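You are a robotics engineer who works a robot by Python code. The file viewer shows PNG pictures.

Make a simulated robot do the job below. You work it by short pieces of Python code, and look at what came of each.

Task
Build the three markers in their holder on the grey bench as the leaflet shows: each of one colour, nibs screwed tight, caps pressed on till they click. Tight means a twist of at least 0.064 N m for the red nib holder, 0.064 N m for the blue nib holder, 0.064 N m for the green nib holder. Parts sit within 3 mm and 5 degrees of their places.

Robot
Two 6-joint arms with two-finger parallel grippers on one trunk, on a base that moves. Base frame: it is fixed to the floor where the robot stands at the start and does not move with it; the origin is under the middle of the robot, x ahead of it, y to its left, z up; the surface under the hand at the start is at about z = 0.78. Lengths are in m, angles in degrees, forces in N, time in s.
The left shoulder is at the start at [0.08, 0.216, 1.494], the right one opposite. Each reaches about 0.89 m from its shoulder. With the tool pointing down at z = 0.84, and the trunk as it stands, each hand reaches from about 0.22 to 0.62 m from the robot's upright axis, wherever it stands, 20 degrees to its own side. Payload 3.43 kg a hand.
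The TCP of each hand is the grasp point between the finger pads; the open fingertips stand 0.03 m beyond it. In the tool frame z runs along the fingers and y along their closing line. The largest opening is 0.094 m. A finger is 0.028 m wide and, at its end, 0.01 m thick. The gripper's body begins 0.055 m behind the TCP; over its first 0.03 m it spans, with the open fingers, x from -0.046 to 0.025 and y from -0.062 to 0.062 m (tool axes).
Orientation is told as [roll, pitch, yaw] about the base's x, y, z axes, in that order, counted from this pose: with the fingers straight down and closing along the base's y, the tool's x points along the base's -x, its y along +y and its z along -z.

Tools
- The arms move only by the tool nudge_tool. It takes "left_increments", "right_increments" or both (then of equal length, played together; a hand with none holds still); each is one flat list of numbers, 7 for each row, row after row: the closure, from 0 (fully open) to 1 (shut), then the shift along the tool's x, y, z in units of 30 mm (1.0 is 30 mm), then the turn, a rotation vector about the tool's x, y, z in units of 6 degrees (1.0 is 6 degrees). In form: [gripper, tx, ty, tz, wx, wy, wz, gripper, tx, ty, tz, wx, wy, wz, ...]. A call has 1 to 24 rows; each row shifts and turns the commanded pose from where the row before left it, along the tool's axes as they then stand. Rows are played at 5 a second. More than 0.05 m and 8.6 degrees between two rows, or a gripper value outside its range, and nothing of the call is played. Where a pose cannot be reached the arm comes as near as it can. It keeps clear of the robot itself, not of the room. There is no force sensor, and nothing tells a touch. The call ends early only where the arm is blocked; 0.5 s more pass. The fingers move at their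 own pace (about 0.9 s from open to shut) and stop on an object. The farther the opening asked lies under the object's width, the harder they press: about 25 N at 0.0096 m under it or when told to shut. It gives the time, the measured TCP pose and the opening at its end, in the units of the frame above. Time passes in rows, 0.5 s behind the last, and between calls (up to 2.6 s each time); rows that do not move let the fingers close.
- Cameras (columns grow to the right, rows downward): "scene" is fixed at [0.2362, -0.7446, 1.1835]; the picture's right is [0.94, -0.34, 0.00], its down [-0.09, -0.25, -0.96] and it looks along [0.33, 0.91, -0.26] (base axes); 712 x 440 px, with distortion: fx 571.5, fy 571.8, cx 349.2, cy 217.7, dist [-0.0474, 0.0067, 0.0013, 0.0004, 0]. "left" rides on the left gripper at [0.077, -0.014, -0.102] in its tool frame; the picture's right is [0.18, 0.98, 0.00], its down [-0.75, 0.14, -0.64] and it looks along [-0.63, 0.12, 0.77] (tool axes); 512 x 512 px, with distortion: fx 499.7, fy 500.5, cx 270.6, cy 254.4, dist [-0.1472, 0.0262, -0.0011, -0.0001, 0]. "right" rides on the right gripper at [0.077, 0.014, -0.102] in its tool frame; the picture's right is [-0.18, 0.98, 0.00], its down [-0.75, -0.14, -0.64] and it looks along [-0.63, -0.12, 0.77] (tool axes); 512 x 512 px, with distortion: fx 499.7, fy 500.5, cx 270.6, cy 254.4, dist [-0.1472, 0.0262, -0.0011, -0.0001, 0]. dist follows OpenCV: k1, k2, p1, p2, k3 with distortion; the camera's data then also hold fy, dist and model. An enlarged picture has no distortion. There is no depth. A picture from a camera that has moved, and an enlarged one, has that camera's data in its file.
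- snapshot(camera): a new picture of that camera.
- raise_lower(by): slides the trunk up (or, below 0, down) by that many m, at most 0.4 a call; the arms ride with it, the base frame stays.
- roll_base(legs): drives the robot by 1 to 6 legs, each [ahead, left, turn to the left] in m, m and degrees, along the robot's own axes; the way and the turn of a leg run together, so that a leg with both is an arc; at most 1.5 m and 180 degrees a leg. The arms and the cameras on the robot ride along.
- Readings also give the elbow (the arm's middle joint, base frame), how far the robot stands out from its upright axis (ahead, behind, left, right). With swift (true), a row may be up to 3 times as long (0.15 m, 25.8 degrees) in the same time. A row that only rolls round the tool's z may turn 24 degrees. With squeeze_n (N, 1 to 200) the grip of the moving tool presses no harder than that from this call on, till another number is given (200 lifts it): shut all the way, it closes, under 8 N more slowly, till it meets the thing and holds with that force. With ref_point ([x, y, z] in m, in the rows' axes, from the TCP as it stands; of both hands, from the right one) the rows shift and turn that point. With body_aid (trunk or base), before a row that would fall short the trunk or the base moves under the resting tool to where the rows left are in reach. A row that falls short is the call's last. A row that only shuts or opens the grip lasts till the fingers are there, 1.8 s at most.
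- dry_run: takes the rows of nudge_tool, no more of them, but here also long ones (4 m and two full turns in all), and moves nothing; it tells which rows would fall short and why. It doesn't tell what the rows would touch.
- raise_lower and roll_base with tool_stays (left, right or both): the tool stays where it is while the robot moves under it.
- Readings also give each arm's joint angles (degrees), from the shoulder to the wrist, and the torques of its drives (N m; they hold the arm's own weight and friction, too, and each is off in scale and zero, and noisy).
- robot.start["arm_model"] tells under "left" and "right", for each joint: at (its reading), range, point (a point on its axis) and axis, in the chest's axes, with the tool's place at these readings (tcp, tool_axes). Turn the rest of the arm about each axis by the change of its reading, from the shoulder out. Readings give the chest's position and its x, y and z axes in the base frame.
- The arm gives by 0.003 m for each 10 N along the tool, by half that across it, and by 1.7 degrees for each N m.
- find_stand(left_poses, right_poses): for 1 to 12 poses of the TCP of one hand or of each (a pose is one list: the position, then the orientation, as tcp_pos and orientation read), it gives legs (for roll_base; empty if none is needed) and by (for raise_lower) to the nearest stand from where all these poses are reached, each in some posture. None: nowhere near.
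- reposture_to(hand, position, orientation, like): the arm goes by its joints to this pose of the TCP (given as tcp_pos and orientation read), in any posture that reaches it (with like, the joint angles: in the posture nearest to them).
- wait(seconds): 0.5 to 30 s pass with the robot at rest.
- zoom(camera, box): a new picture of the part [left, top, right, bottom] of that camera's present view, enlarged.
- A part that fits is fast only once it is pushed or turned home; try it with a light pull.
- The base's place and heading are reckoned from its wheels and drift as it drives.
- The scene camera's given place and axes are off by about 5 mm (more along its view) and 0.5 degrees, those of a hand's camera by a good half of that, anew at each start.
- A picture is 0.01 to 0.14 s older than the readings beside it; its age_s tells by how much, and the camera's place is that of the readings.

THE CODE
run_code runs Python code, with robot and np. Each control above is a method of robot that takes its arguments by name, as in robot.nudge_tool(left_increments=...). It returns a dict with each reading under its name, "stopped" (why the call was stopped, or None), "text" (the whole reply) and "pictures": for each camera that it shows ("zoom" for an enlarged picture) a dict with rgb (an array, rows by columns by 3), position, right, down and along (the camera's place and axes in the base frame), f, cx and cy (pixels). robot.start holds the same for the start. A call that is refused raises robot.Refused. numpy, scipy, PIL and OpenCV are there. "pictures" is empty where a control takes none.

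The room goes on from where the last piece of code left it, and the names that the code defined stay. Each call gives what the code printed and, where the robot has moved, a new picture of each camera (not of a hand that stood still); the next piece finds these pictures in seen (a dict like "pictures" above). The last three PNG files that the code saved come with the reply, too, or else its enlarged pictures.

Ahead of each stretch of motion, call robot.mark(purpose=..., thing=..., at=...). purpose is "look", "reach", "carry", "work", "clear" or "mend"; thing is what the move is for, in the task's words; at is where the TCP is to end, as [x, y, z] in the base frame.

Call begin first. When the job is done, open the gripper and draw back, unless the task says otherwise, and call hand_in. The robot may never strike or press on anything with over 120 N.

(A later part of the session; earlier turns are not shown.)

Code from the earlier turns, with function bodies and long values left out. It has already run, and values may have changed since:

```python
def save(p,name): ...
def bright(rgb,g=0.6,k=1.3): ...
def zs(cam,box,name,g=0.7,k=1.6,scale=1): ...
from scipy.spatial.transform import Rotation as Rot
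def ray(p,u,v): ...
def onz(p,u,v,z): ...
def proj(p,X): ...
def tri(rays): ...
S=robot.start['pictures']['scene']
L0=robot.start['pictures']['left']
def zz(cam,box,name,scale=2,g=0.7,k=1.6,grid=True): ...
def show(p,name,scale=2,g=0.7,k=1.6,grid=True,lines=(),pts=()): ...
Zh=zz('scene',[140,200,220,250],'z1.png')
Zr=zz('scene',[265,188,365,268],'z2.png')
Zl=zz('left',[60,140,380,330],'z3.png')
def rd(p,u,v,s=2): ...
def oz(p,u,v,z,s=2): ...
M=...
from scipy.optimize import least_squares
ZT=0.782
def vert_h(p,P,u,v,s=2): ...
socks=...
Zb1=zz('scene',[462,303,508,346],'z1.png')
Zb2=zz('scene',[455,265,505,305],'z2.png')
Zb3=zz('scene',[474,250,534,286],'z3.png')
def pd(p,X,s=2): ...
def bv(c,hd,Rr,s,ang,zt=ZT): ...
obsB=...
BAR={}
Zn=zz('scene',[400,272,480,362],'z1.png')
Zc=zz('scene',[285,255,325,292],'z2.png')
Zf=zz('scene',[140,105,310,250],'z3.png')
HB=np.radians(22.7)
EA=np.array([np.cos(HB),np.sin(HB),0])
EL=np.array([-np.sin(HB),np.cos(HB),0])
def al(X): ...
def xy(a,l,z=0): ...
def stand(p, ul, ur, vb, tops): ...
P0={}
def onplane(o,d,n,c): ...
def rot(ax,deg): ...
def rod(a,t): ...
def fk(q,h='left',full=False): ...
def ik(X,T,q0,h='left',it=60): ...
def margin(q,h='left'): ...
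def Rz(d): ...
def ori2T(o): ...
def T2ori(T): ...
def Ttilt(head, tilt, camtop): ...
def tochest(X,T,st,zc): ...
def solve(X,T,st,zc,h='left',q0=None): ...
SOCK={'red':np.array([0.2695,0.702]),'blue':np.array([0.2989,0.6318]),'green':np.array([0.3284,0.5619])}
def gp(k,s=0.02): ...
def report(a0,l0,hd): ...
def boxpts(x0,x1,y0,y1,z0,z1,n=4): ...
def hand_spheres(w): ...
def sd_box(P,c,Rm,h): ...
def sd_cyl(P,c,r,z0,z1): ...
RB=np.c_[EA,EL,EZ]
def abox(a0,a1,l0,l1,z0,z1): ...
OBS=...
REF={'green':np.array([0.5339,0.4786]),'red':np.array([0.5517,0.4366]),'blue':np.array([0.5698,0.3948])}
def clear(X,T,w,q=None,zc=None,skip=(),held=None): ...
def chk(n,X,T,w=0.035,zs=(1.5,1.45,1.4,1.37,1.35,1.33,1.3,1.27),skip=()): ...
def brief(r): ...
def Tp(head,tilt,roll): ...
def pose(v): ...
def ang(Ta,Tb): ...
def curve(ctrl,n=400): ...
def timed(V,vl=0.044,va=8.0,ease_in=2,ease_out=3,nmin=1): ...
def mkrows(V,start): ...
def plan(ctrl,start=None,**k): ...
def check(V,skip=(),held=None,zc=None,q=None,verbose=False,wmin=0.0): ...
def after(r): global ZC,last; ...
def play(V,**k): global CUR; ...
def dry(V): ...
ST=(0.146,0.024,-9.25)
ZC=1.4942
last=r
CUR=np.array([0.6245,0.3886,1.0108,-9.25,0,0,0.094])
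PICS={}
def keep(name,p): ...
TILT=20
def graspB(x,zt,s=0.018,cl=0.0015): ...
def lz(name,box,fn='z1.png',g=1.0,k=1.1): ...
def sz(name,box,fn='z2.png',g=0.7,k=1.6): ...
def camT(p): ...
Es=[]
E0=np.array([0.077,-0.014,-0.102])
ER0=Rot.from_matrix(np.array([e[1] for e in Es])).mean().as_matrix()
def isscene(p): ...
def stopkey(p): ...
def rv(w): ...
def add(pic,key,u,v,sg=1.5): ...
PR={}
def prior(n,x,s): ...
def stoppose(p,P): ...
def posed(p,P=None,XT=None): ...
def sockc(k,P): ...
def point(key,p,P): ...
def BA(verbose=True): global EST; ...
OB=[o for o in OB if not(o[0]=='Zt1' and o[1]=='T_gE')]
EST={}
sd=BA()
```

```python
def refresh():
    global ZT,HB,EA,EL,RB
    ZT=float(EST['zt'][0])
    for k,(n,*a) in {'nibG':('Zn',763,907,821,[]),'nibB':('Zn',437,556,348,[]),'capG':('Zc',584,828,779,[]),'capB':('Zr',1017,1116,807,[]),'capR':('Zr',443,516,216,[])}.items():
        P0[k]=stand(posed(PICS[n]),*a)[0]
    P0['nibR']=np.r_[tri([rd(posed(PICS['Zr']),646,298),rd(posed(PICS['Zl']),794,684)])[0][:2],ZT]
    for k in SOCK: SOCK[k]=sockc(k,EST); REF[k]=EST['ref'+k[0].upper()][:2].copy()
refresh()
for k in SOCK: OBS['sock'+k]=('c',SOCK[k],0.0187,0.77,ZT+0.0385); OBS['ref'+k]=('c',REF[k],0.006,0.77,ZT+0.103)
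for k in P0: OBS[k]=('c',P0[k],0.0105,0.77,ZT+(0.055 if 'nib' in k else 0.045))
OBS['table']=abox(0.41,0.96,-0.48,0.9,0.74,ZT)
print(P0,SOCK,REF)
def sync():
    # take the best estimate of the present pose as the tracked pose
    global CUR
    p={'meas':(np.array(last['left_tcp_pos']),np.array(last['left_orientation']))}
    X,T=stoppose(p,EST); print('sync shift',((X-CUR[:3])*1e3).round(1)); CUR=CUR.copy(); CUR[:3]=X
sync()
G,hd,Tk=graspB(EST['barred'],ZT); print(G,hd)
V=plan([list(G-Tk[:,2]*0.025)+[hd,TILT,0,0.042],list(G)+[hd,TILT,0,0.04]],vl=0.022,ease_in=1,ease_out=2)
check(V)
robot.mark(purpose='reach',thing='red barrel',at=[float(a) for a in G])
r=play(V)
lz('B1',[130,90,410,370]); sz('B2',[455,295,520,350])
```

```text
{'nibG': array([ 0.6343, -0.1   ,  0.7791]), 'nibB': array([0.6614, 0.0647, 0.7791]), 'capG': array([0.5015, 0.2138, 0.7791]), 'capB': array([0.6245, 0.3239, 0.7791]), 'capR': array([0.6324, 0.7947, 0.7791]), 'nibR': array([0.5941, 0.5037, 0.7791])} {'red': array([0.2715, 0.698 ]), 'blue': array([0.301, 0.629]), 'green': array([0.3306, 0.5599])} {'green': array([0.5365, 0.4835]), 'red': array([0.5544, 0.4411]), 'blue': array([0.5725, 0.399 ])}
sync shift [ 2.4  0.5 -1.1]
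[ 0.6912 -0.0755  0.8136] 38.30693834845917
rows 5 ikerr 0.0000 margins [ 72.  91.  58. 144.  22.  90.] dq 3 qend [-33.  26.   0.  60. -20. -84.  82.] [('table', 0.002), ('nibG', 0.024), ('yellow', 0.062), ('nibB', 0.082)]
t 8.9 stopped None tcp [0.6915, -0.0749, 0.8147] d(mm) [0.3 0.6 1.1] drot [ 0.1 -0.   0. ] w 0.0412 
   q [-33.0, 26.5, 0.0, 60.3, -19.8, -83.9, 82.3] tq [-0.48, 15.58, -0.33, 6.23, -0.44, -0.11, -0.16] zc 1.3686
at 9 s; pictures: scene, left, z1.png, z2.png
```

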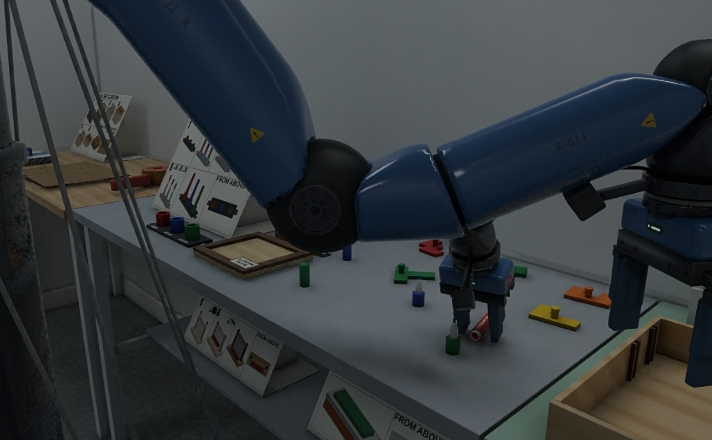

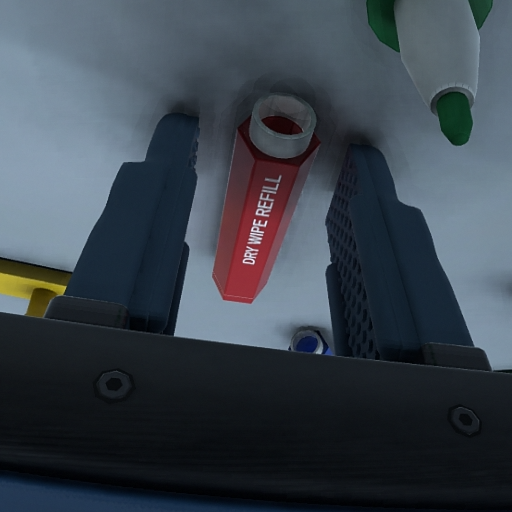

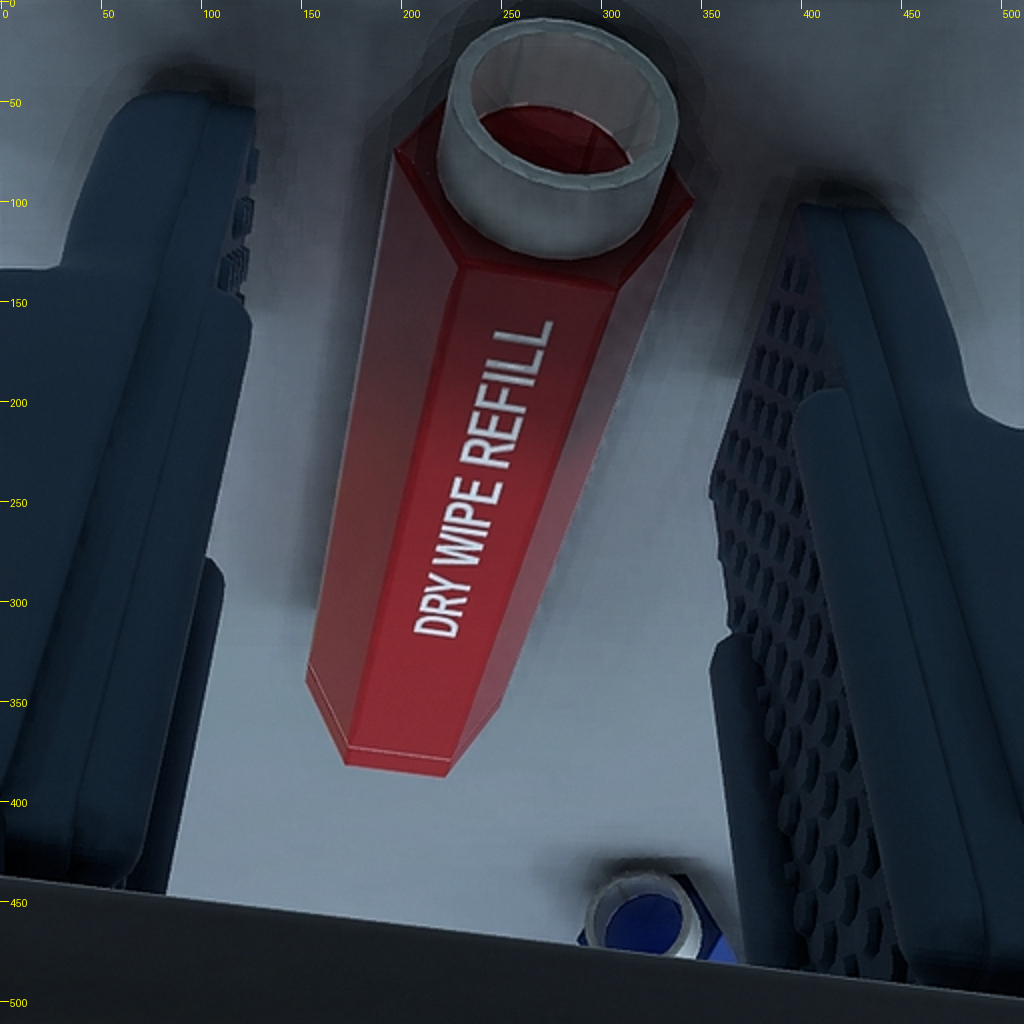

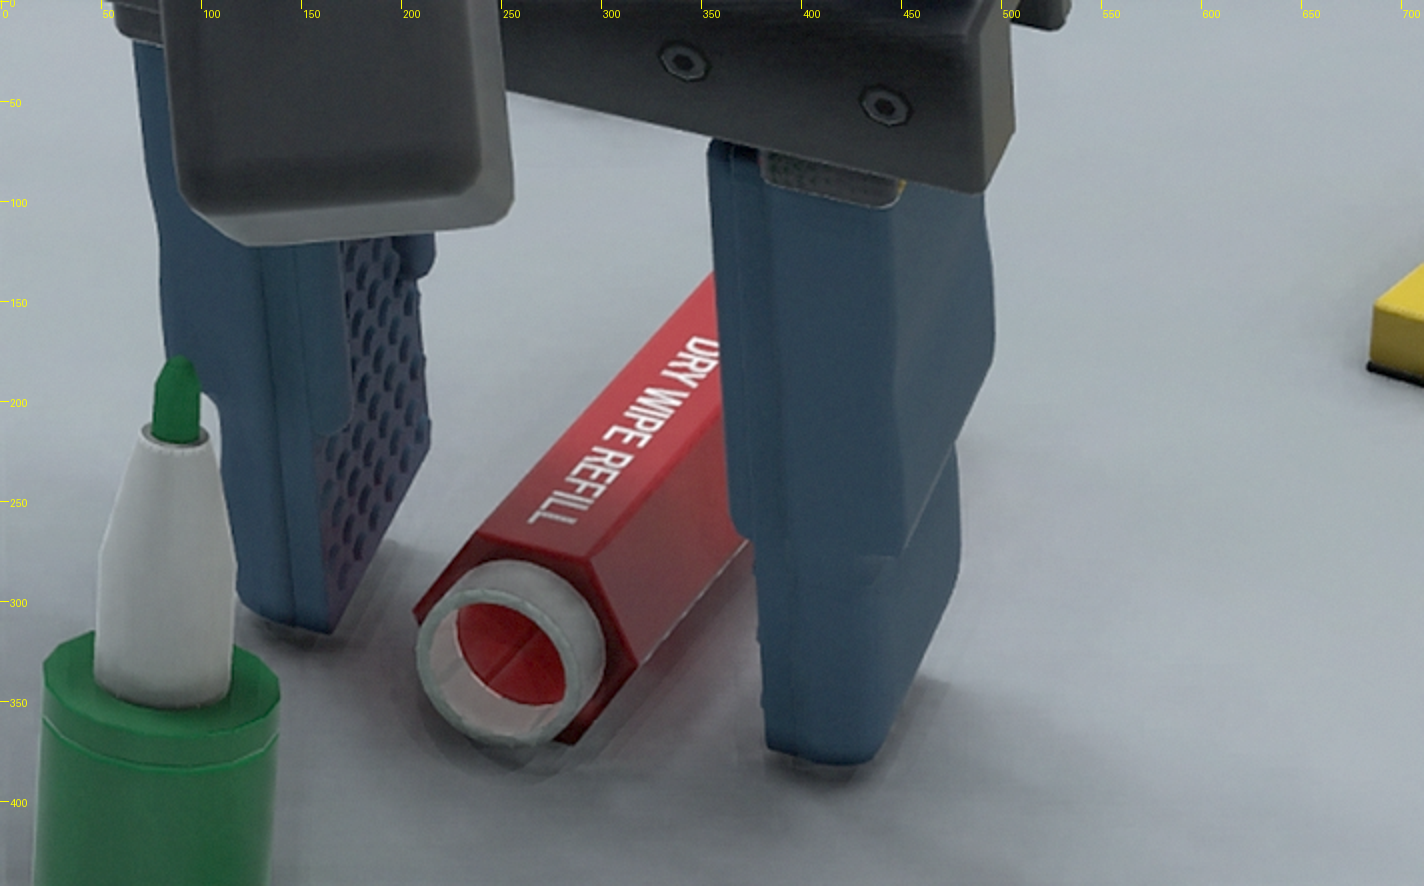

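```python
for n in ('B1','B2'): PICS[n]['w']=0.0412
for e,a,u,v in [(0,0,394,151),(0,60,461,263),(0,120,618,289),(0,180,695,200),(1,0,306,681),(1,60,346,765),(1,120,446,777),(1,180,499,709)]: add('B1',('bar','red',e,a),u,v)
for n,sx,sy,u,v in [('B1',1,-1,255,108),('B1',1,1,800,202),('B2',1,1,330,635),('B2',-1,1,430,447),('B2',1,-1,767,749)]: add(n,('fin',sx,sy),u,v,3)
sd=BA()
X,T=stoppose(PICS['B1'],EST); x=EST['barred']
print(X,'barrel axis in tool',[ (T.T@(bv(x[:2],x[2],0.0109,s,0)/2+bv(x[:2],x[2],0.0109,s,180)/2-X)*1e3).round(1) for s in (0,-0.0835)],'tip above table',(X+T@[0.014,0,0.03])[2]-EST['zt'][0])
```

```text
res A1 rms 0.8 ('fin', -1, 1) [ 0.8 -2.6]
  res L3 rms 0.8 yAt [-0.3  2.2]
sc [4.8 2.1 0.5] [-0.17 -0.12  0.1 ] sd [2.4 2.4 1.7] [0.07 0.07 0.13]
he [-3.5  1.3  4.9] [-0.09  0.14  0.1 ] sd [0.3 0.4 0.6] [0.12 0.1  0.09]
zt [0.7799] sd [0.0008]
bR [0.0109 0.0834] sd [0.     0.0003]
fin [0.0136 0.0007 0.0299] sd [0.0001 0.0001 0.0004]
hold [0.3019 0.6284 0.4035 0.075  0.0183 0.0115 0.0066 0.0384] sd [0.002  0.0035 0.0027 0.0005 0.0001 0.002  0.0003 0.0003]
[ 0.6915 -0.0752  0.8138] barrel axis in tool [array([16.5,  0.2, 17.7]), array([-62. ,  -0. ,  46.4])] tip above table 0.0008924571362228795
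at 9 s; pictures: none, as the robot has not moved
```

```python
def grip(w,**k):
    v=CUR.copy(); v[6]=w; return play(np.array([v]),**k)
r=grip(0.0,squeeze_n=25)
lz('C1',[130,90,410,370]); sz('C2',[455,295,520,350])
```

```text
t 9.9 stopped None tcp [0.6916, -0.075, 0.8143] d(mm) [0.4 0.5 0.7] drot [0.2 0.  0.1] w 0.0207 
   q [-33.0, 26.5, 0.0, 60.1, -19.8, -83.8, 82.3] tq [-0.55, 16.24, 0.06, 6.23, -0.54, -0.07, -0.14] zc 1.3686
at 10 s; pictures: scene, left, z1.png, z2.png
```

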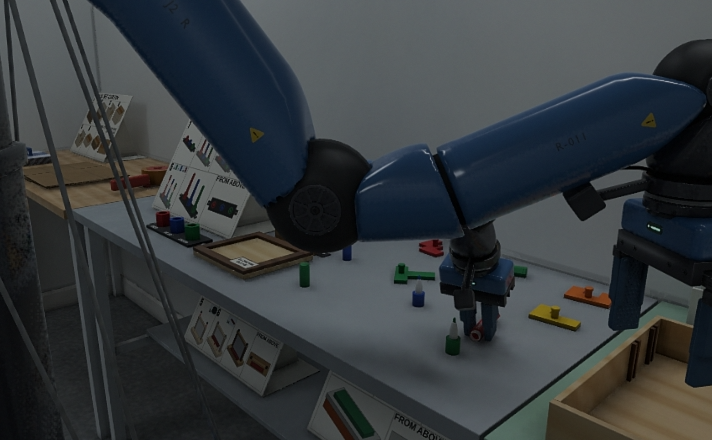

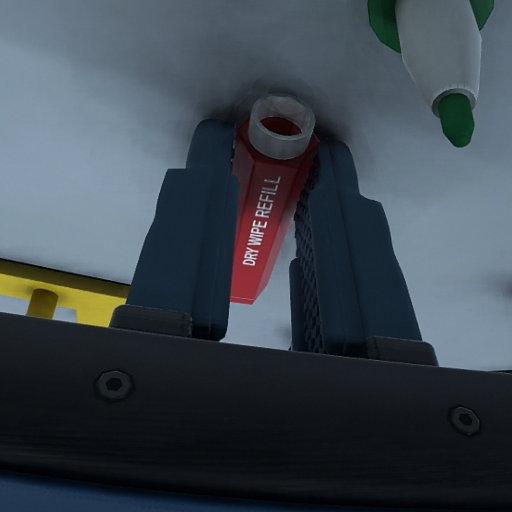

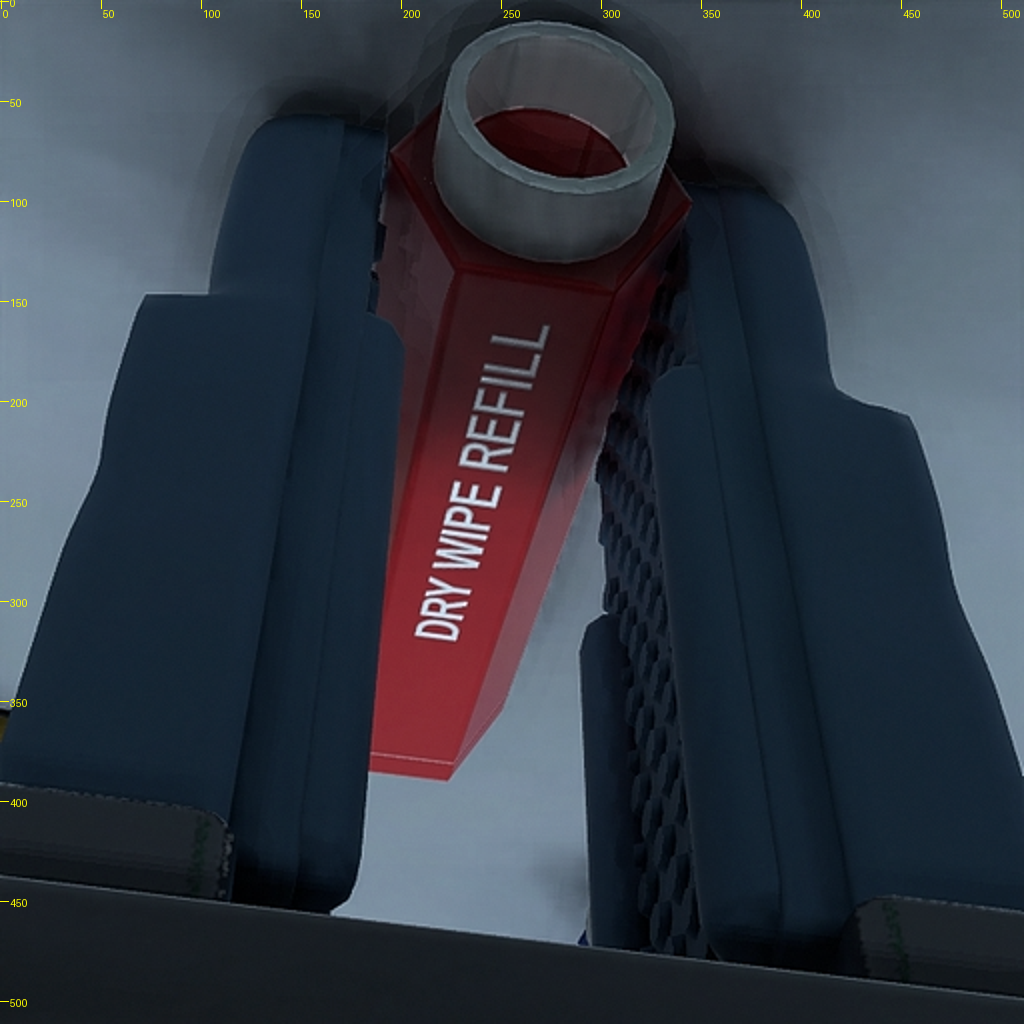

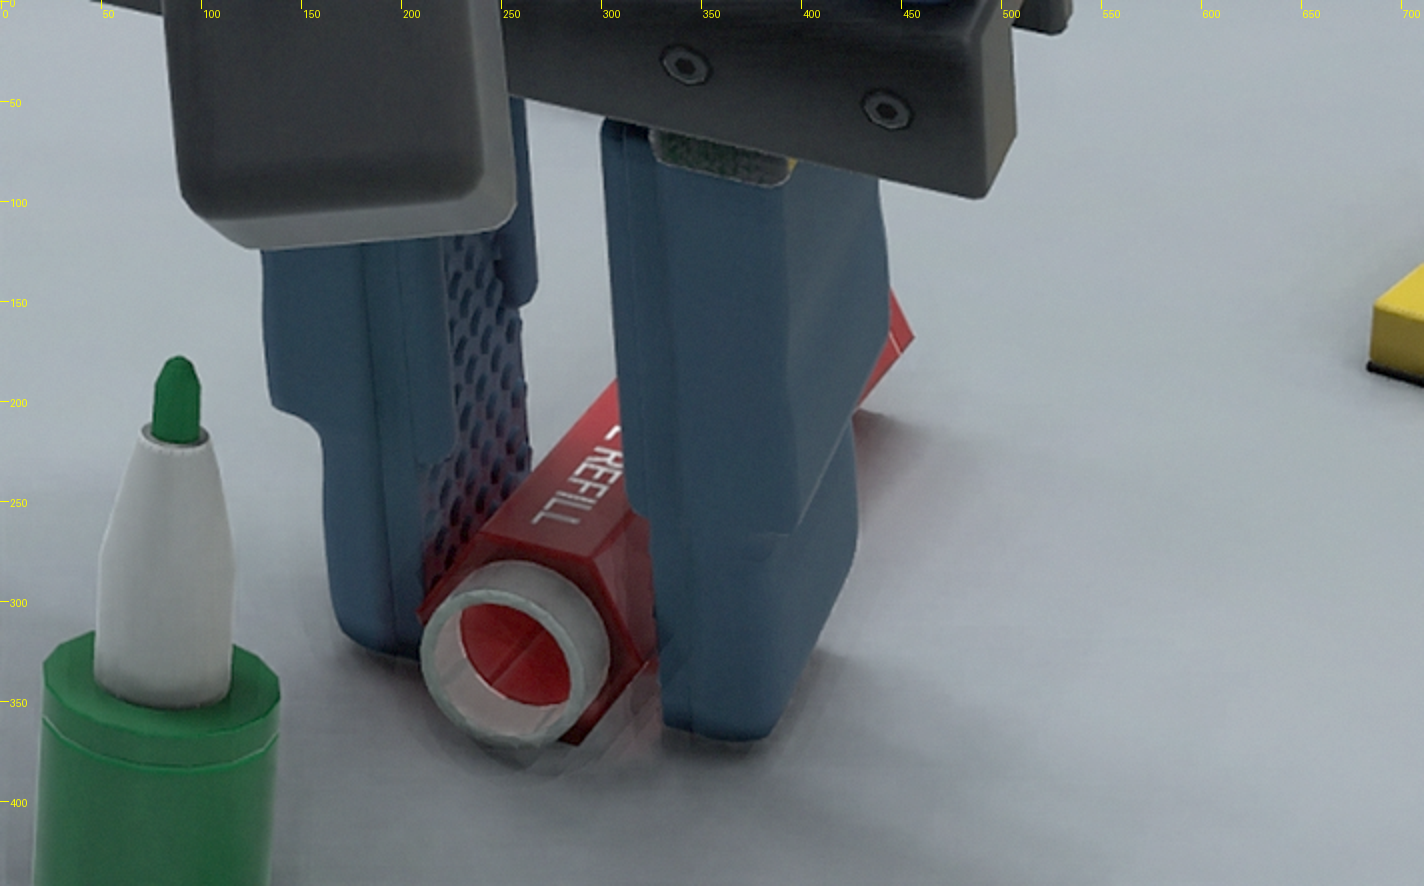

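```python
refresh()
HS=np.degrees(EST['hold'][2]); STOP=ZT+EST['hold'][7]; SBOT=ZT+EST['hold'][6]
bdir=np.array([np.cos(np.radians(TILT)),0,-np.sin(np.radians(TILT))])
BSH=np.array([0.0165,0,0.0177]); BLEN=0.085
heldB=(np.array([BSH-bdir*s for s in np.linspace(-0.004,0.076,8)]),0.011)
def placeB(k,zbot,roll,bend=None,head=None,tilt=None):
    head=HS+90 if head is None else head; tilt=90-TILT if tilt is None else tilt
    T=Tp(head,tilt,roll); b=BSH-bdir*BLEN if bend is None else bend
    return list(np.r_[SOCK[k],zbot]-T@b)+[head,tilt,roll,0.0]
for roll in (180,-180):
    E=placeB('red',STOP+0.012,roll)
    V=plan([list(CUR[:3]+[0,0,0.075])+[CUR[3],22,0.03*roll,0],list(xy(0.58,-0.12,0.95))+[50,42,0.36*roll,0],list(xy(0.51,0.2,0.96))+[90,62,0.8*roll,0],list(np.array(E[:3])+[0,0,0.03]-EL*0.03)+E[3:],E],va=8.4,vl=0.048)
    check(V,held=heldB,skip=['table'],wmin=0.021)
```

```text
rows 24 ikerr 0.0000 margins [ 27.  29.  14. 102.   1.  59.] dq 17 qend [  80.  -10.    0.  101.  -61.  -47. -112.] [('sockred', 0.011), ('nibG', 0.027), ('sockblue', 0.035), ('plate', 0.04)]
rows 32 ikerr 0.0000 margins [ 27.  29.  14. 102.   1. -76.] dq 14 qend [ 80. -10.   0. 101. -61. -47. 248.] [('sockred', 0.011), ('nibG', 0.028), ('sockblue', 0.035), ('plate', 0.04)]
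at 10 s; pictures: none, as the robot has not moved
```

```python
roll=180
E=placeB('red',STOP+0.012,roll)
V=plan([list(CUR[:3]+[0,0,0.07])+[CUR[3]-3,24,0.03*roll,0],list(xy(0.60,-0.12,0.925))+[35,48,0.33*roll,0],list(xy(0.52,0.2,0.955))+[85,64,0.8*roll,0],list(np.array(E[:3])+[0,0,0.03]-EL*0.03)+E[3:],E],va=8.4,vl=0.048)
check(V,held=heldB,skip=['table'],wmin=0.021,verbose=True); dry(V)
```

```text
[ 0.691 -0.074  0.829 37.661 21.015  1.51   0.   ] [-33.  25.   0.  64. -21. -86.  79.] ('nibG', 0.027572134559725427)
[ 0.687 -0.066  0.853 36.708 23.288  5.498  0.   ] [-34.  23.   0.  72. -23. -91.  73.] ('nibG', 0.028823973727710134)
[ 0.678 -0.047  0.875 35.899 26.642 12.108  0.   ] [-34.  19.   0.  81. -26. -94.  64.] ('nibG', 0.04143141931991909)
[ 0.667 -0.024  0.889 35.458 29.959 19.085  0.   ] [-34.  15.   0.  88. -30. -96.  55.] ('nibB', 0.059370553210942)
[ 0.656  0.001  0.899 35.231 33.253 26.269  0.   ] [-34.  11.   0.  95. -33. -97.  46.] ('nibB', 0.046087628128200796)
[ 0.643  0.027  0.905 35.159 36.527 33.598  0.   ] [-34.   6.   0. 101. -36. -97.  37.] ('nibB', 0.04445751100803533)
[ 0.629  0.055  0.911 35.753 39.749 41.461  0.   ] [-34.   2.   0. 106. -39. -97.  29.] ('nibB', 0.043476770421291853)
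[ 0.613  0.085  0.916 37.338 42.858 50.03   0.   ] [-33.  -3.   0. 111. -42. -96.  21.] ('nibB', 0.05578357061430659)
[ 0.595  0.116  0.921 39.903 45.799 59.168  0.   ] [-33.  -8.   0. 115. -46. -97.  13.] ('nibB', 0.07452352096650788)
[ 0.575  0.147  0.926 43.364 48.525 68.684  0.   ] [-32. -12.   0. 119. -49. -97.   6.] ('nibB', 0.09297906777100023)
[ 0.554  0.179  0.931 47.584 51.007 78.386  0.   ] [-32. -17.   0. 122. -52. -99.  -1.] ('capG', 0.08345208168443272)
[ 0.532  0.21   0.935 52.41  53.241 88.11   0.   ] [ -31.  -20.    0.  125.  -54. -100.   -8.] ('capG', 0.07862951500387542)
[ 0.51   0.241  0.939 57.699 55.237 97.745  0.   ] [ -29.  -24.    0.  127.  -57. -102.  -15.] ('capG', 0.08431901508693324)
[  0.488   0.271   0.942  63.279  57.043 107.222   0.   ] [ -26.  -27.    0.  128.  -58. -103.  -22.] ('capG', 0.09153735782978978)
[  0.466   0.302   0.945  68.865  58.786 116.502   0.   ] [ -22.  -31.    0.  130.  -60. -103.  -29.] ('frame', 0.0883500764527709)
[  0.444   0.335   0.947  74.447  60.479 125.588   0.   ] [ -15.  -34.    0.  131.  -61. -101.  -38.] ('refblue', 0.08057184843356989)
[  0.422   0.37    0.948  80.048  62.12  134.48    0.   ] [ -4. -36.   0. 131. -62. -96. -47.] ('frame', 0.08003387795118629)
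[  0.4     0.409   0.949  85.703  63.703 143.172   0.   ] [ 10. -38.   0. 131. -63. -87. -58.] ('frame', 0.07638207015693506)
[  0.378   0.45    0.949  91.179  65.145 151.241   0.   ] [ 27. -37.   0. 130. -64. -76. -71.] ('leaflet', 0.07140422089841542)
[  0.359   0.492   0.947  96.227  66.37  158.275   0.   ] [ 43. -34.   0. 128. -62. -66. -83.] ('leaflet', 0.06400842426827494)
[  0.341   0.534   0.944 100.834  67.378 164.27    0.   ] [ 56. -30.   0. 124. -60. -59. -94.] ('sockgreen', 0.049930596553912215)
[  0.323   0.576   0.939 105.182  68.306 169.835   0.   ] [  65.  -24.    0.  120.  -59.  -55. -103.] ('sockgreen', 0.0480250127621584)
[  0.306   0.618   0.932 109.188  69.161 174.965   0.   ] [  72.  -18.    0.  114.  -59.  -52. -109.] ('sockblue', 0.036590757419654354)
[  0.293   0.649   0.923 111.735  69.704 178.225   0.   ] [  76.  -14.    0.  108.  -59.  -50. -112.] ('sockred', 0.029481990858711348)
[  0.285   0.668   0.913 112.909  69.955 179.727   0.   ] [  79.  -11.    0.  104.  -60.  -48. -113.] ('sockred', 0.017748920190763805)
[  0.281   0.677   0.906 113.122  70.    180.      0.   ] [  80.  -10.    0.  101.  -61.  -47. -112.] ('sockred', 0.010694074928989227)
rows 26 ikerr 0.0000 margins [ 27.  28.  16. 100.  12.  59.] dq 17 qend [  80.  -10.    0.  101.  -61.  -47. -112.] [('sockred', 0.011), ('nibG', 0.028), ('sockblue', 0.035), ('plate', 0.04)]
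left hand would fall short: row 19, 20, 21, 22, 23, 24 (row 19: the arm would meet the robot's body; short by 0.036 m and 6.0 degrees; the last pose is in reach with the trunk moved by 0.05 m; with body_aid the robot looks for a place from which the rows are in reach)
at 10 s; pictures: scene
```

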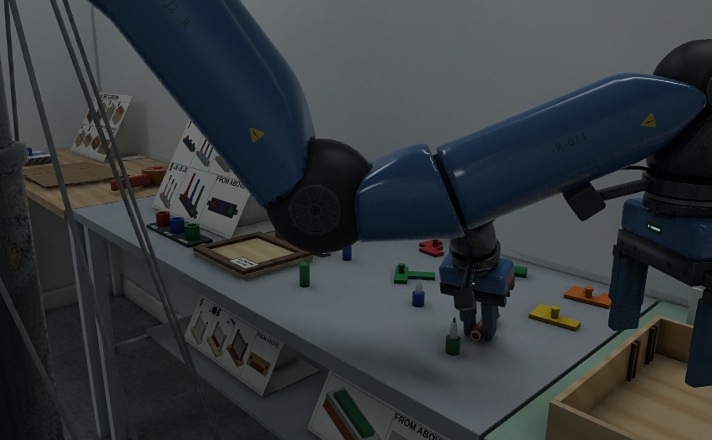

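```python
def sub(V,n=24):
    return V if len(V)<=n else V[np.unique(np.linspace(0,len(V)-1,n).round().astype(int))]
def dryall(V): print('   DRY:',robot.dry_run(left_increments=mkrows(sub(V),CUR))['text'])
roll=180
for k in ('red','blue','green'):
  for am in (0.60,0.64):
    E=placeB(k,STOP+0.012,roll)
    V=plan([list(CUR[:3]+[0,0,0.07])+[CUR[3],24,0.03*roll,0],list(xy(0.66,-0.1,0.93))+[55,42,0.33*roll,0],list(xy(am,0.22,0.965))+[100,58,0.75*roll,0],list(np.array(E[:3])+[0,0,0.03]-EL*0.03)+E[3:],E],va=8.4,vl=0.048)
    print(k,am); check(V,held=heldB,skip=['table'],wmin=0.021); dryall(np.r_[V,[placeB(k,SBOT,roll)]])
```

```text
red 0.6
rows 23 ikerr 0.0000 margins [ 27.  45.  22. 103.   9.  59.] dq 11 qend [  80.  -10.    0.  101.  -61.  -47. -112.] [('sockred', 0.011), ('refblue', 0.018), ('refred', 0.023), ('leaflet', 0.023)]
   DRY: left hand would fall short: row 16, 17, 18, 19, 20, 21, 22, 23 (row 16: the arm would meet the robot's body; short by 0.025 m and 4.0 degrees; another posture of the arm reaches the last pose; with body_aid the robot looks for a place from which the rows are in reach)
red 0.64
rows 23 ikerr 0.0000 margins [ 27.  48.  25. 103.  11.  60.] dq 11 qend [  80.  -10.    0.  101.  -61.  -47. -112.] [('leaflet', 0.004), ('sockred', 0.011), ('leafback', 0.011), ('refred', 0.012)]
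   DRY: left hand would fall short: row 17, 18, 19, 20, 21, 22, 23 (row 17: the arm would meet the robot's body; short by 0.039 m and 6.0 degrees; another posture of the arm reaches the last pose; with body_aid the robot looks for a place from which the rows are in reach)
blue 0.6
rows 22 ikerr 0.0000 margins [39. 44. 22. 98.  9. 68.] dq 11 qend [  68.  -18.    0.  108.  -66.  -57. -104.] [('sockblue', 0.011), ('refblue', 0.018), ('refred', 0.024), ('leaflet', 0.028)]
   DRY: left hand would fall short: row 16, 17, 18, 19, 20, 21, 22 (row 16: the arm would meet the robot's body; short by 0.01 m and 2.0 degrees; the last pose is in reach with the trunk moved by 0.1 m; with body_aid the robot looks for a place from which the rows are in reach)
blue 0.64
rows 22 ikerr 0.0000 margins [39. 45. 26. 98. 11. 68.] dq 11 qend [  68.  -18.    0.  108.  -66.  -57. -104.] [('leaflet', 0.009), ('sockblue', 0.011), ('refred', 0.011), ('refgreen', 0.013)]
   DRY: left hand would fall short: row 17, 18, 19, 20, 21, 22 (row 17: the arm would meet the robot's body; short by 0.023 m and 5.0 degrees; the last pose is in reach with the trunk moved by 0.1 m; with body_aid the robot looks for a place from which the rows are in reach)
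green 0.6
rows 22 ikerr 0.0000 margins [56. 42. 22. 95.  9. 77.] dq 11 qend [ 51. -23.   0. 112. -69. -72. -95.] [('sockgreen', 0.011), ('refblue', 0.018), ('refred', 0.025), ('nibG', 0.028)]
   DRY: left hand would fall short: row 17, 18, 19, 20, 21, 22 (row 17: the arm would meet the robot's body; short by 0.008 m and 2.0 degrees; no clear posture reaches the last pose from here; it does with the base -0.071 m ahead and 0.071 to the left; it does with the tool turned by [-4.0, 9.0, 28.0] degrees about the base axes; with body_aid the robot looks for a place from which the rows are in reach)
green 0.64
rows 22 ikerr 0.0000 margins [56. 42. 26. 95. 11. 77.] dq 11 qend [ 51. -23.   0. 112. -69. -72. -95.] [('sockgreen', 0.011), ('refred', 0.013), ('refblue', 0.017), ('refgreen', 0.018)]
   DRY: left hand would fall short: row 18, 19, 20, 21, 22 (row 18: the arm would meet the robot's body; short by 0.02 m and 5.0 degrees; no clear posture reaches the last pose from here; it does with the base -0.071 m ahead and 0.071 to the left; it does with the tool turned by [-4.0, 9.0, 28.0] degrees about the base axes; with body_aid the robot looks for a place from which the rows are in reach)
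at 10 s; pictures: scene
```

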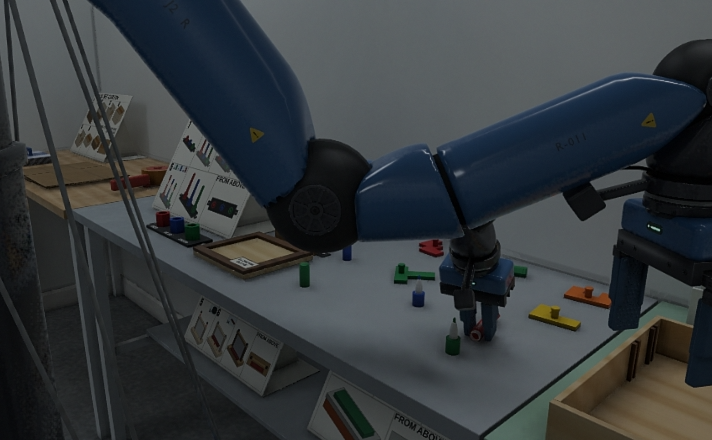

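```python
import re
def rowsXT(Ps,g=1.0):
    X,T=pose(CUR); out=[]
    for X2,T2 in Ps:
        out+=[g]+list(T.T@(X2-X)/0.03)+list(np.degrees(Rot.from_matrix(T.T@T2).as_rotvec())/6); X,T=X2,T2
    return [float(a) for a in out]
def fkw(q,zc=None):
    x,t=fk(q); return Rz(ST[2])@x+[ST[0],ST[1],ZC if zc is None else zc],Rz(ST[2])@t
q0=np.array(last['left_joint angles'])
for j1 in (-20,0,15,30,45,60,75,90,102):
    qa=np.array([j1,10,0,85,-30,-70,0.]); 
    Q=[q0+(qa-q0)*t for t in np.linspace(0,1,7)[1:]]
    j2s=np.arange(5,-46,-3.)
    Q+=[np.array([j1,j2,0,95-j2*0.8,-30,-70,0]) for j2 in j2s]
    t=robot.dry_run(left_increments=rowsXT([fkw(q) for q in Q]))['text']
    m=re.search(r'\(row (\d+): ([^;]*)',t)
    if m:
        q=Q[int(m.group(1))-1]; print(j1,q.round(0),fk(q,full=True)[2][3].round(3),m.group(2))
    else: print(j1,t)
```

```text
-20 every row is in reach
0 every row is in reach
15 [ 15. -37.   0. 125. -30. -70.   0.] [-0.102  0.167 -0.312] the arm would meet the robot's body
30 [ 30. -19.   0. 110. -30. -70.   0.] [ 0.008  0.174 -0.355] the arm would meet the robot's body
45 [ 45. -16.   0. 108. -30. -70.   0.] [ 0.034  0.17  -0.358] the arm would meet the robot's body
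60 [ 60. -16.   0. 108. -30. -70.   0.] [ 0.048  0.16  -0.358] the arm would meet the robot's body
75 [ 75. -16.   0. 108. -30. -70.   0.] [ 0.063  0.153 -0.358] the arm would meet the robot's body
90 [ 90. -16.   0. 108. -30. -70.   0.] [ 0.08   0.151 -0.358] the arm would meet the robot's body
102 [102. -16.   0. 108. -30. -70.   0.] [ 0.093  0.153 -0.358] the arm would meet the robot's body
at 10 s; pictures: scene
```

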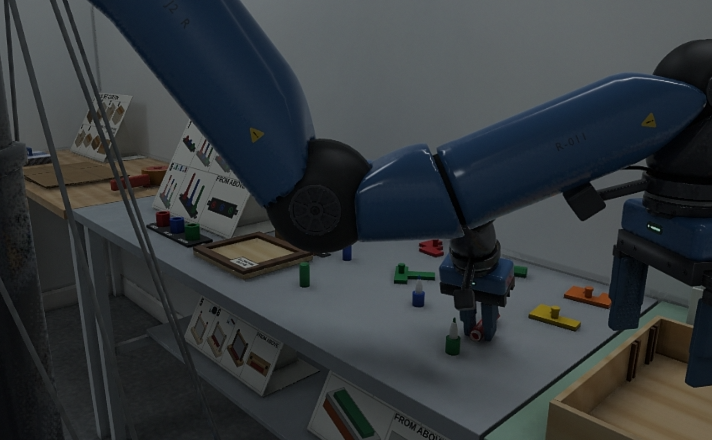

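```python
def selfm(q):
    # margin (deg) of shoulder pitch against the body
    lim=np.interp(q[0],[-107,0,15,30,45,107],[-60,-45,-33,-16.5,-13.5,-13.5]); return q[1]-lim
def check(V,skip=(),held=None,zc=None,q=None,verbose=False,wmin=0.0):
    zc=ZC if zc is None else zc; q=np.array(last['left_joint angles'] if q is None else q,float); worst={}; mm=np.full(6,999.); emax=0; dq=0; sm=99
    for v in V:
        X,T=pose(v); q2,e=solve(X,T,ST,zc,q0=q); dq=max(dq,np.abs(q2-q).max()); q=q2; emax=max(emax,e); mm=np.minimum(mm,margin(q)); sm=min(sm,selfm(q))
        c=clear(X,T,max(v[6],wmin),q,zc,skip,held)
        for k,d in c: worst[k]=min(worst.get(k,9),d)
        if verbose: print(v.round(3),q.round(0),c[0][0],round(c[0][1],3))
    print('rows',len(V),'ikerr %.4f'%emax,'margins',mm.round(0),'self %.1f'%sm,'dq %.0f'%dq,'qend',q.round(0),[(k,round(d,3)) for k,d in sorted(worst.items(),key=lambda a:a[1])[:4]])
    return q
roll=180; UP=0.137
st0=CUR.copy(); st0[2]+=UP
for k in ('red','blue','green'):
  for am,zm in ((0.58,0.94),(0.60,0.95),(0.62,0.95)):
    E=placeB(k,STOP+0.012,roll)
    V=plan([list(xy(0.66,-0.1,0.95))+[55,36,0.33*roll,0],list(xy(am,0.25,zm))+[105,52,0.75*roll,0],list(np.array(E[:3])+[0,0,0.02]-EL*0.03)+E[3:],E],start=st0,va=8.4,vl=0.048)
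    print(k,am); check(V,held=heldB,skip=['table'],wmin=0.021,zc=ZC+UP)
```

```text
red 0.58
rows 21 ikerr 0.0000 margins [27. 47. 45. 76. 25. 93.] self -4.4 dq 11 qend [ 80.  -3.   0.  68. -88. -40. -75.] [('sockred', 0.011), ('leaflet', 0.016), ('refblue', 0.02), ('refred', 0.024)]
red 0.6
rows 21 ikerr 0.0000 margins [27. 49. 45. 76. 25. 93.] self -2.7 dq 10 qend [ 80.  -3.   0.  68. -88. -40. -75.] [('leaflet', 0.009), ('sockred', 0.011), ('refred', 0.017), ('refblue', 0.02)]
red 0.62
rows 22 ikerr 0.0000 margins [27. 51. 47. 76. 25. 93.] self -0.9 dq 10 qend [ 80.  -3.   0.  68. -88. -40. -75.] [('leaflet', 0.002), ('refred', 0.006), ('sockred', 0.011), ('refblue', 0.011)]
blue 0.58
rows 21 ikerr 0.0000 margins [39. 47. 45. 80. 25. 93.] self -4.4 dq 10 qend [ 68. -11.   0.  76. -84. -50. -74.] [('sockblue', 0.011), ('refblue', 0.02), ('leaflet', 0.027), ('refred', 0.029)]
blue 0.6
rows 21 ikerr 0.0000 margins [39. 49. 45. 80. 25. 93.] self -3.5 dq 10 qend [ 68. -11.   0.  76. -84. -50. -74.] [('sockblue', 0.011), ('refblue', 0.015), ('leaflet', 0.021), ('refred', 0.023)]
blue 0.62
rows 21 ikerr 0.0000 margins [39. 50. 47. 80. 25. 93.] self -2.4 dq 10 qend [ 68. -11.   0.  76. -84. -50. -74.] [('sockblue', 0.011), ('refblue', 0.011), ('leaflet', 0.011), ('refred', 0.012)]
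green 0.58
rows 21 ikerr 0.0000 margins [56. 47. 45. 85. 25. 93.] self -4.1 dq 10 qend [ 51. -16.   0.  80. -79. -66. -70.] [('sockgreen', 0.011), ('refblue', 0.018), ('refred', 0.031), ('leaflet', 0.035)]
green 0.6
rows 21 ikerr 0.0000 margins [56. 48. 46. 85. 25. 93.] self -3.9 dq 10 qend [ 51. -16.   0.  80. -79. -66. -70.] [('sockgreen', 0.011), ('refblue', 0.013), ('refred', 0.019), ('leaflet', 0.029)]
green 0.62
rows 21 ikerr 0.0000 margins [56. 48. 47. 85. 25. 93.] self -3.6 dq 10 qend [ 51. -16.   0.  80. -79. -66. -70.] [('refred', 0.008), ('refblue', 0.009), ('sockgreen', 0.011), ('refgreen', 0.019)]
at 10 s; pictures: none, as the robot has not moved
```

```python
ST_old=ST
ST=tuple(xy(0.112,-0.08)[:2])+(22.7-35,); print(ST_old,ST)
Rn=Rz(ST[2]-ST_old[2]); st0=CUR.copy(); st0[:2]=(Rn@(CUR[:3]-[ST_old[0],ST_old[1],0]))[:2]+ST[:2]; st0[3]+=ST[2]-ST_old[2]; st0[2]+=UP; print(st0,al(st0[:3]))
for k in ('red','blue','green'):
  for am,zm in ((0.54,0.95),(0.57,0.95)):
    E=placeB(k,STOP+0.012,roll)
    V=plan([list(xy(0.6,-0.1,0.96))+[55,36,0.33*roll,0],list(xy(am,0.22,zm))+[105,54,0.75*roll,0],list(np.array(E[:3])+[0,0,0.02]-EL*0.03)+E[3:],E],start=st0,va=8.4,vl=0.048)
    print(k,am); check(np.r_[V,[placeB(k,SBOT,roll)]],held=heldB,skip=['table','plate','sock'+k],wmin=0.021,zc=ZC+UP)
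zs=(1.5,1.47,1.45,1.42,1.4,1.38,1.35,1.33,1.3,1.27,1.25)
for k in ('blue','green'):
    G,hd,Tk=graspB(EST['bar'+k],ZT); chk('pick '+k,G,Tk,zs=zs)
for k in SOCK: chk('above '+k,np.r_[SOCK[k],1.0],Ttilt(40,0,False),zs=zs); chk('at '+k,np.r_[SOCK[k],0.895],Ttilt(40,0,False),zs=zs)
for k in REF: chk('ref '+k,np.r_[REF[k],0.895],Ttilt(40,0,False),skip=['ref'+k],zs=zs)
for k in P0: chk(k,P0[k]+[0,0,0.037],Ttilt(0,0,False),skip=[k],zs=zs)
for hd in (55,65,75):
  for tl in (45,55):
    T=Ttilt(22.7+hd,tl,True); chk('capR %d %d'%(hd,tl),P0['capR']+[0,0,0.035]-T[:,2]*0.018,T,skip=['capR','refgreen','refred','refblue','nibR'],zs=zs)
ST_new=ST; ST=ST_old
```

```text
(0.146, 0.024, -9.25) (np.float64(0.13419674940504508), np.float64(-0.030581570416176027), -12.3)
[ 0.6733 -0.1589  0.9506 35.2569 20.      0.      0.    ] [ 0.5598 -0.4064  0.9506]
red 0.54
rows 23 ikerr 0.0000 margins [21. 43. 32. 54. 23. 93.] self -6.7 dq 23 qend [  86.   16.    0.   34. -110.  -39.  -49.] [('sockblue', 0.02), ('leaflet', 0.02), ('sockgreen', 0.033), ('leafback', 0.045)]
red 0.57
rows 23 ikerr 0.0000 margins [21. 46. 32. 54. 23. 93.] self -3.3 dq 23 qend [  86.   16.    0.   34. -110.  -39.  -49.] [('sockblue', 0.02), ('leaflet', 0.02), ('sockgreen', 0.033), ('leafback', 0.036)]
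blue 0.54
rows 23 ikerr 0.0000 margins [30. 43. 39. 67. 23. 93.] self -6.2 dq 16 qend [ 77.   4.   0.  51. -97. -45. -59.] [('leaflet', 0.02), ('sockgreen', 0.02), ('sockred', 0.046), ('leafback', 0.05)]
blue 0.57
rows 23 ikerr 0.0000 margins [30. 47. 41. 67. 23. 93.] self -2.8 dq 16 qend [ 77.   4.   0.  51. -97. -45. -59.] [('leaflet', 0.02), ('sockgreen', 0.02), ('refblue', 0.043), ('leafback', 0.044)]
green 0.54
rows 23 ikerr 0.0000 margins [43. 44. 39. 76. 23. 93.] self -5.5 dq 15 qend [ 64.  -4.   0.  60. -88. -56. -61.] [('leaflet', 0.03), ('frame', 0.035), ('sockblue', 0.046), ('leafback', 0.056)]
green 0.57
rows 23 ikerr 0.0000 margins [43. 47. 41. 76. 23. 93.] self -2.2 dq 15 qend [ 64.  -4.   0.  60. -88. -56. -61.] [('leaflet', 0.03), ('frame', 0.035), ('refblue', 0.043), ('sockblue', 0.046)]
  pick blue [1.45, 1.42, 1.4, 1.38, 1.35, 1.33, 1.3, 1.27, 1.25] [ -7.  28.   0.  61. -20. -88.  85.] [('table', 0.002), ('nibB', 0.044), ('yellow', 0.061)]
  pick green [1.38, 1.35, 1.33, 1.3, 1.27, 1.25] [ 18.  37.   0.  45.  16. -70. -54.] [('table', 0.002), ('wall', 0.03), ('greenmagknob', 0.081)]
  above red [1.5, 1.47, 1.45, 1.42, 1.4] [101.  30.   0.  66.  -0. -96. -48.] [('leafback', 0.11), ('leaflet', 0.121), ('sockred', 0.152)]
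  at red [1.5, 1.47, 1.45, 1.42, 1.4, 1.38, 1.35, 1.33, 1.3] [ 101.   31.    0.   73.   -0. -104.  -48.] [('sockred', 0.047), ('sockblue', 0.054), ('leafback', 0.065)]
  above blue [1.5, 1.47, 1.45] [  97.   18.    0.   85.   -0. -103.  -45.] [('leafback', 0.11), ('leaflet', 0.121), ('sockblue', 0.152)]
  at blue [1.5, 1.47, 1.45, 1.42, 1.4, 1.38, 1.35] [  97.   20.    0.   91.   -0. -111.  -45.] [('sockblue', 0.047), ('sockgreen', 0.054), ('sockred', 0.055)]
  above green [1.5, 1.47] [  92.    8.    0.   99.   -0. -107.  -40.] [('leafback', 0.109), ('leaflet', 0.12), ('sockgreen', 0.152)]
  at green [1.5, 1.47, 1.45, 1.42, 1.4, 1.38] [ 92.   8.   0.  80.  -0. -88. -40.] [('sockgreen', 0.047), ('sockblue', 0.055), ('leafback', 0.064)]
  ref green [1.5, 1.47, 1.45, 1.42, 1.4, 1.38] [ 61.  12.   0.  76.  -0. -87.  -9.] [('refred', 0.01), ('leaflet', 0.011), ('leafback', 0.032)]
  ref red [1.5, 1.47, 1.45, 1.42, 1.4, 1.38] [ 55.   8.   0.  80.  -0. -88.  -3.] [('refblue', 0.01), ('refgreen', 0.011), ('rack', 0.048)]
  ref blue [1.5, 1.47, 1.45, 1.42, 1.4, 1.38] [ 49.   6.   0.  82.  -0. -89.   3.] [('refred', 0.011), ('rack', 0.048), ('refgreen', 0.05)]
  nibG [1.5, 1.47, 1.45, 1.42, 1.4, 1.38, 1.35, 1.33, 1.3, 1.27] [-23.  17.   0.  81.   0. -98.  35.] [('table', 0.008), ('nibB', 0.1), ('yellow', 0.137)]
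  nibB [1.5, 1.47, 1.45, 1.42, 1.4, 1.38, 1.35, 1.33, 1.3] [  -1.   10.    0.   91.    0. -101.   14.] [('table', 0.008), ('greenmag', 0.053), ('greenmagknob', 0.074)]
  capG [1.5, 1.47, 1.45, 1.42, 1.4, 1.38, 1.35, 1.33, 1.3] [  24.  -17.    0.  119.   -0. -102.  -12.] [('table', 0.008), ('frame', 0.058), ('capB', 0.093)]
  capB [1.5, 1.47, 1.45, 1.42, 1.4, 1.38, 1.35, 1.33, 1.3] [  36.    7.    0.   94.   -0. -101.  -24.] [('table', 0.008), ('refblue', 0.024), ('rack', 0.025)]
  capR NO [ 72.  74.   0.  -4.   0. -68. -59.] 0.07728077968928179
  nibR [1.5, 1.47, 1.45, 1.42, 1.4, 1.38, 1.35, 1.33, 1.3, 1.27, 1.25] [ 58.  20.   0.  77.  -0. -97. -45.] [('table', 0.008), ('refred', 0.009), ('rack', 0.02)]
  capR 55 45 [1.3, 1.27, 1.25] [  67.   45.    0.   34.  -26.  -40. -142.] [('leaflet', -0.027), ('table', 0.017), ('purpleknob', 0.027)]
  capR 55 55 [1.3, 1.27, 1.25] [  66.   40.    0.   38.  -40.  -32. -130.] [('leaflet', -0.009), ('leafback', 0.01), ('purpleknob', 0.012)]
  capR 65 45 [1.3, 1.27, 1.25] [  64.   53.    0.   17.  -41.  -39. -119.] [('leaflet', -0.014), ('table', 0.017), ('wall', 0.026)]
  capR 65 55 [1.3, 1.27, 1.25] [  63.   48.    0.   23.  -57.  -36. -106.] [('leaflet', 0.006), ('purpleknob', 0.016), ('table', 0.017)]
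  capR 75 45 [1.25] [  62.   53.    0.   28.  -40.  -54. -116.] [('leaflet', 0.005), ('wall', 0.017), ('table', 0.017)]
  capR 75 55 [1.25] [  61.   49.    0.   31.  -53.  -51. -106.] [('table', 0.017), ('purpleknob', 0.018), ('wall', 0.02)]
at 10 s; pictures: none, as the robot has not moved
```

```python
def toW(v): v=np.array(v,float); v[:3]-=Tp(*v[3:6])[:,2]*0.205; return v
def fromW(v): v=np.array(v,float); v[:3]+=Tp(*v[3:6])[:,2]*0.205; return v
def planW(ctrlW,start=None,**k):
    C=curve([toW(CUR if start is None else start)]+list(ctrlW)); return timed(np.array([fromW(c) for c in C]),**k)
def carryB(k,start,zb):
    E=placeB(k,zb,180); EW=toW(E)
    return planW([list(xy(0.575,-0.15,1.135))+[75,20,60,0],list(xy(0.57,0.08,1.11))+[110,32,135,0],list(EW[:3]+[0,0,0.05]-EL*0.025)+[E[3],62,177,0],EW],start=start,va=8.4,vl=0.048)
ST=ST_new
for k in ('red','blue','green'):
    V=carryB(k,st0,STOP+0.012); print(k); check(V,held=heldB,skip=['table'],wmin=0.021,zc=ZC+UP,verbose=k=='red')
ST=ST_old
d=Rz(-ST_old[2]-(ST_new[2]-ST_old[2])/2)@np.r_[np.array(ST_new[:2])-ST_old[:2],0]; print(d,ST_new[2]-ST_old[2])
```

```text
red
[ 0.671 -0.144  0.95  37.124 20.003  2.824  0.   ] [-32.  24.   0.  64. -20. -85.  80.] nibG 0.087
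[ 0.665 -0.114  0.949 40.87  20.031  8.532  0.   ] [-30.  20.   0.  69. -20. -88.  75.] nibG 0.084
[ 0.656 -0.068  0.948 46.524 20.131 17.253  0.   ] [-27.  15.   0.  77. -20. -90.  68.] nibG 0.082
[ 0.646 -0.023  0.947 52.218 20.312 26.182  0.   ] [-23.  10.   0.  83. -20. -92.  60.] nibG 0.093
[ 0.635  0.021  0.946 57.949 20.587 35.344  0.   ] [-19.   6.   0.  88. -21. -94.  52.] nibB 0.078
[ 0.623  0.066  0.944 63.715 20.977 44.768  0.   ] [-14.   2.   0.  93. -21. -95.  43.] nibB 0.075
[ 0.61   0.11   0.943 69.508 21.507 54.492  0.   ] [ -8.  -1.   0.  96. -22. -95.  34.] nibB 0.087
[ 0.595  0.154  0.942 75.318 22.212 64.565  0.   ] [ -3.  -4.   0.  99. -22. -95.  24.] greenmagknob 0.096
[ 0.578  0.197  0.941 81.127 23.142 75.051  0.   ] [  4.  -7.   0. 101. -23. -94.  13.] greenmagknob 0.099
[ 0.559  0.239  0.939 86.902 24.373 86.042  0.   ] [ 11.  -9.   0. 103. -24. -93.   1.] capB 0.085
[ 0.537  0.279  0.938 92.577 26.027 97.665  0.   ] [ 18. -11.   0. 104. -26. -91. -11.] capB 0.068
[  0.513   0.318   0.937  97.733  28.171 109.173   0.   ] [ 25. -13.   0. 105. -28. -89. -24.] refblue 0.053
[  0.488   0.357   0.935 102.047  30.747 119.757   0.   ] [ 32. -14.   0. 104. -30. -87. -37.] refblue 0.033
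[  0.463   0.395   0.933 105.541  33.743 129.439   0.   ] [ 40. -14.   0. 103. -33. -83. -49.] refred 0.046
[  0.437   0.433   0.932 108.237  37.153 138.25    0.   ] [ 47. -14.   0. 101. -36. -78. -60.] frame 0.058
[  0.411   0.472   0.93  110.158  40.979 146.231   0.   ] [ 55. -13.   0.  99. -40. -72. -71.] leaflet 0.048
[  0.385   0.51    0.929 111.316  45.234 153.423   0.   ] [ 62. -11.   0.  95. -43. -66. -80.] leaflet 0.027
[  0.36    0.548   0.928 111.856  49.912 159.996   0.   ] [ 68.  -9.   0.  91. -48. -59. -87.] leafback 0.037
[  0.335   0.587   0.926 112.321  54.946 166.464   0.   ] [ 75.  -6.   0.  85. -54. -51. -92.] sockgreen 0.033
[  0.311   0.625   0.922 112.74   60.381 172.636   0.   ] [ 80.  -2.   0.  77. -63. -44. -92.] sockblue 0.025
[  0.294   0.652   0.917 112.994  64.855 176.815   0.   ] [ 83.   2.   0.  69. -74. -39. -86.] sockred 0.024
[  0.285   0.669   0.911 113.103  68.178 179.135   0.   ] [ 85.   5.   0.  61. -85. -37. -78.] sockred 0.015
[  0.281   0.677   0.906 113.122  70.    180.      0.   ] [ 86.   7.   0.  56. -92. -37. -72.] sockred 0.011
rows 23 ikerr 0.0000 margins [21. 52. 42. 72. 20. 80.] self -0.2 dq 13 qend [ 86.   7.   0.  56. -92. -37. -72.] [('sockred', 0.011), ('sockblue', 0.025), ('leaflet', 0.027), ('refblue', 0.033)]
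blue
rows 22 ikerr 0.0000 margins [30. 52. 42. 78. 20. 86.] self -0.4 dq 13 qend [ 77.  -2.   0.  67. -86. -45. -75.] [('sockblue', 0.011), ('sockgreen', 0.025), ('leaflet', 0.037), ('refblue', 0.037)]
green
rows 22 ikerr 0.0000 margins [43. 51. 42. 83. 20. 92.] self -1.3 dq 13 qend [ 64.  -9.   0.  74. -81. -57. -73.] [('sockgreen', 0.011), ('refblue', 0.038), ('plate', 0.04), ('frame', 0.044)]
[-0.0014 -0.0558  0.    ] -3.0500000000000007
at 10 s; pictures: none, as the robot has not moved
```

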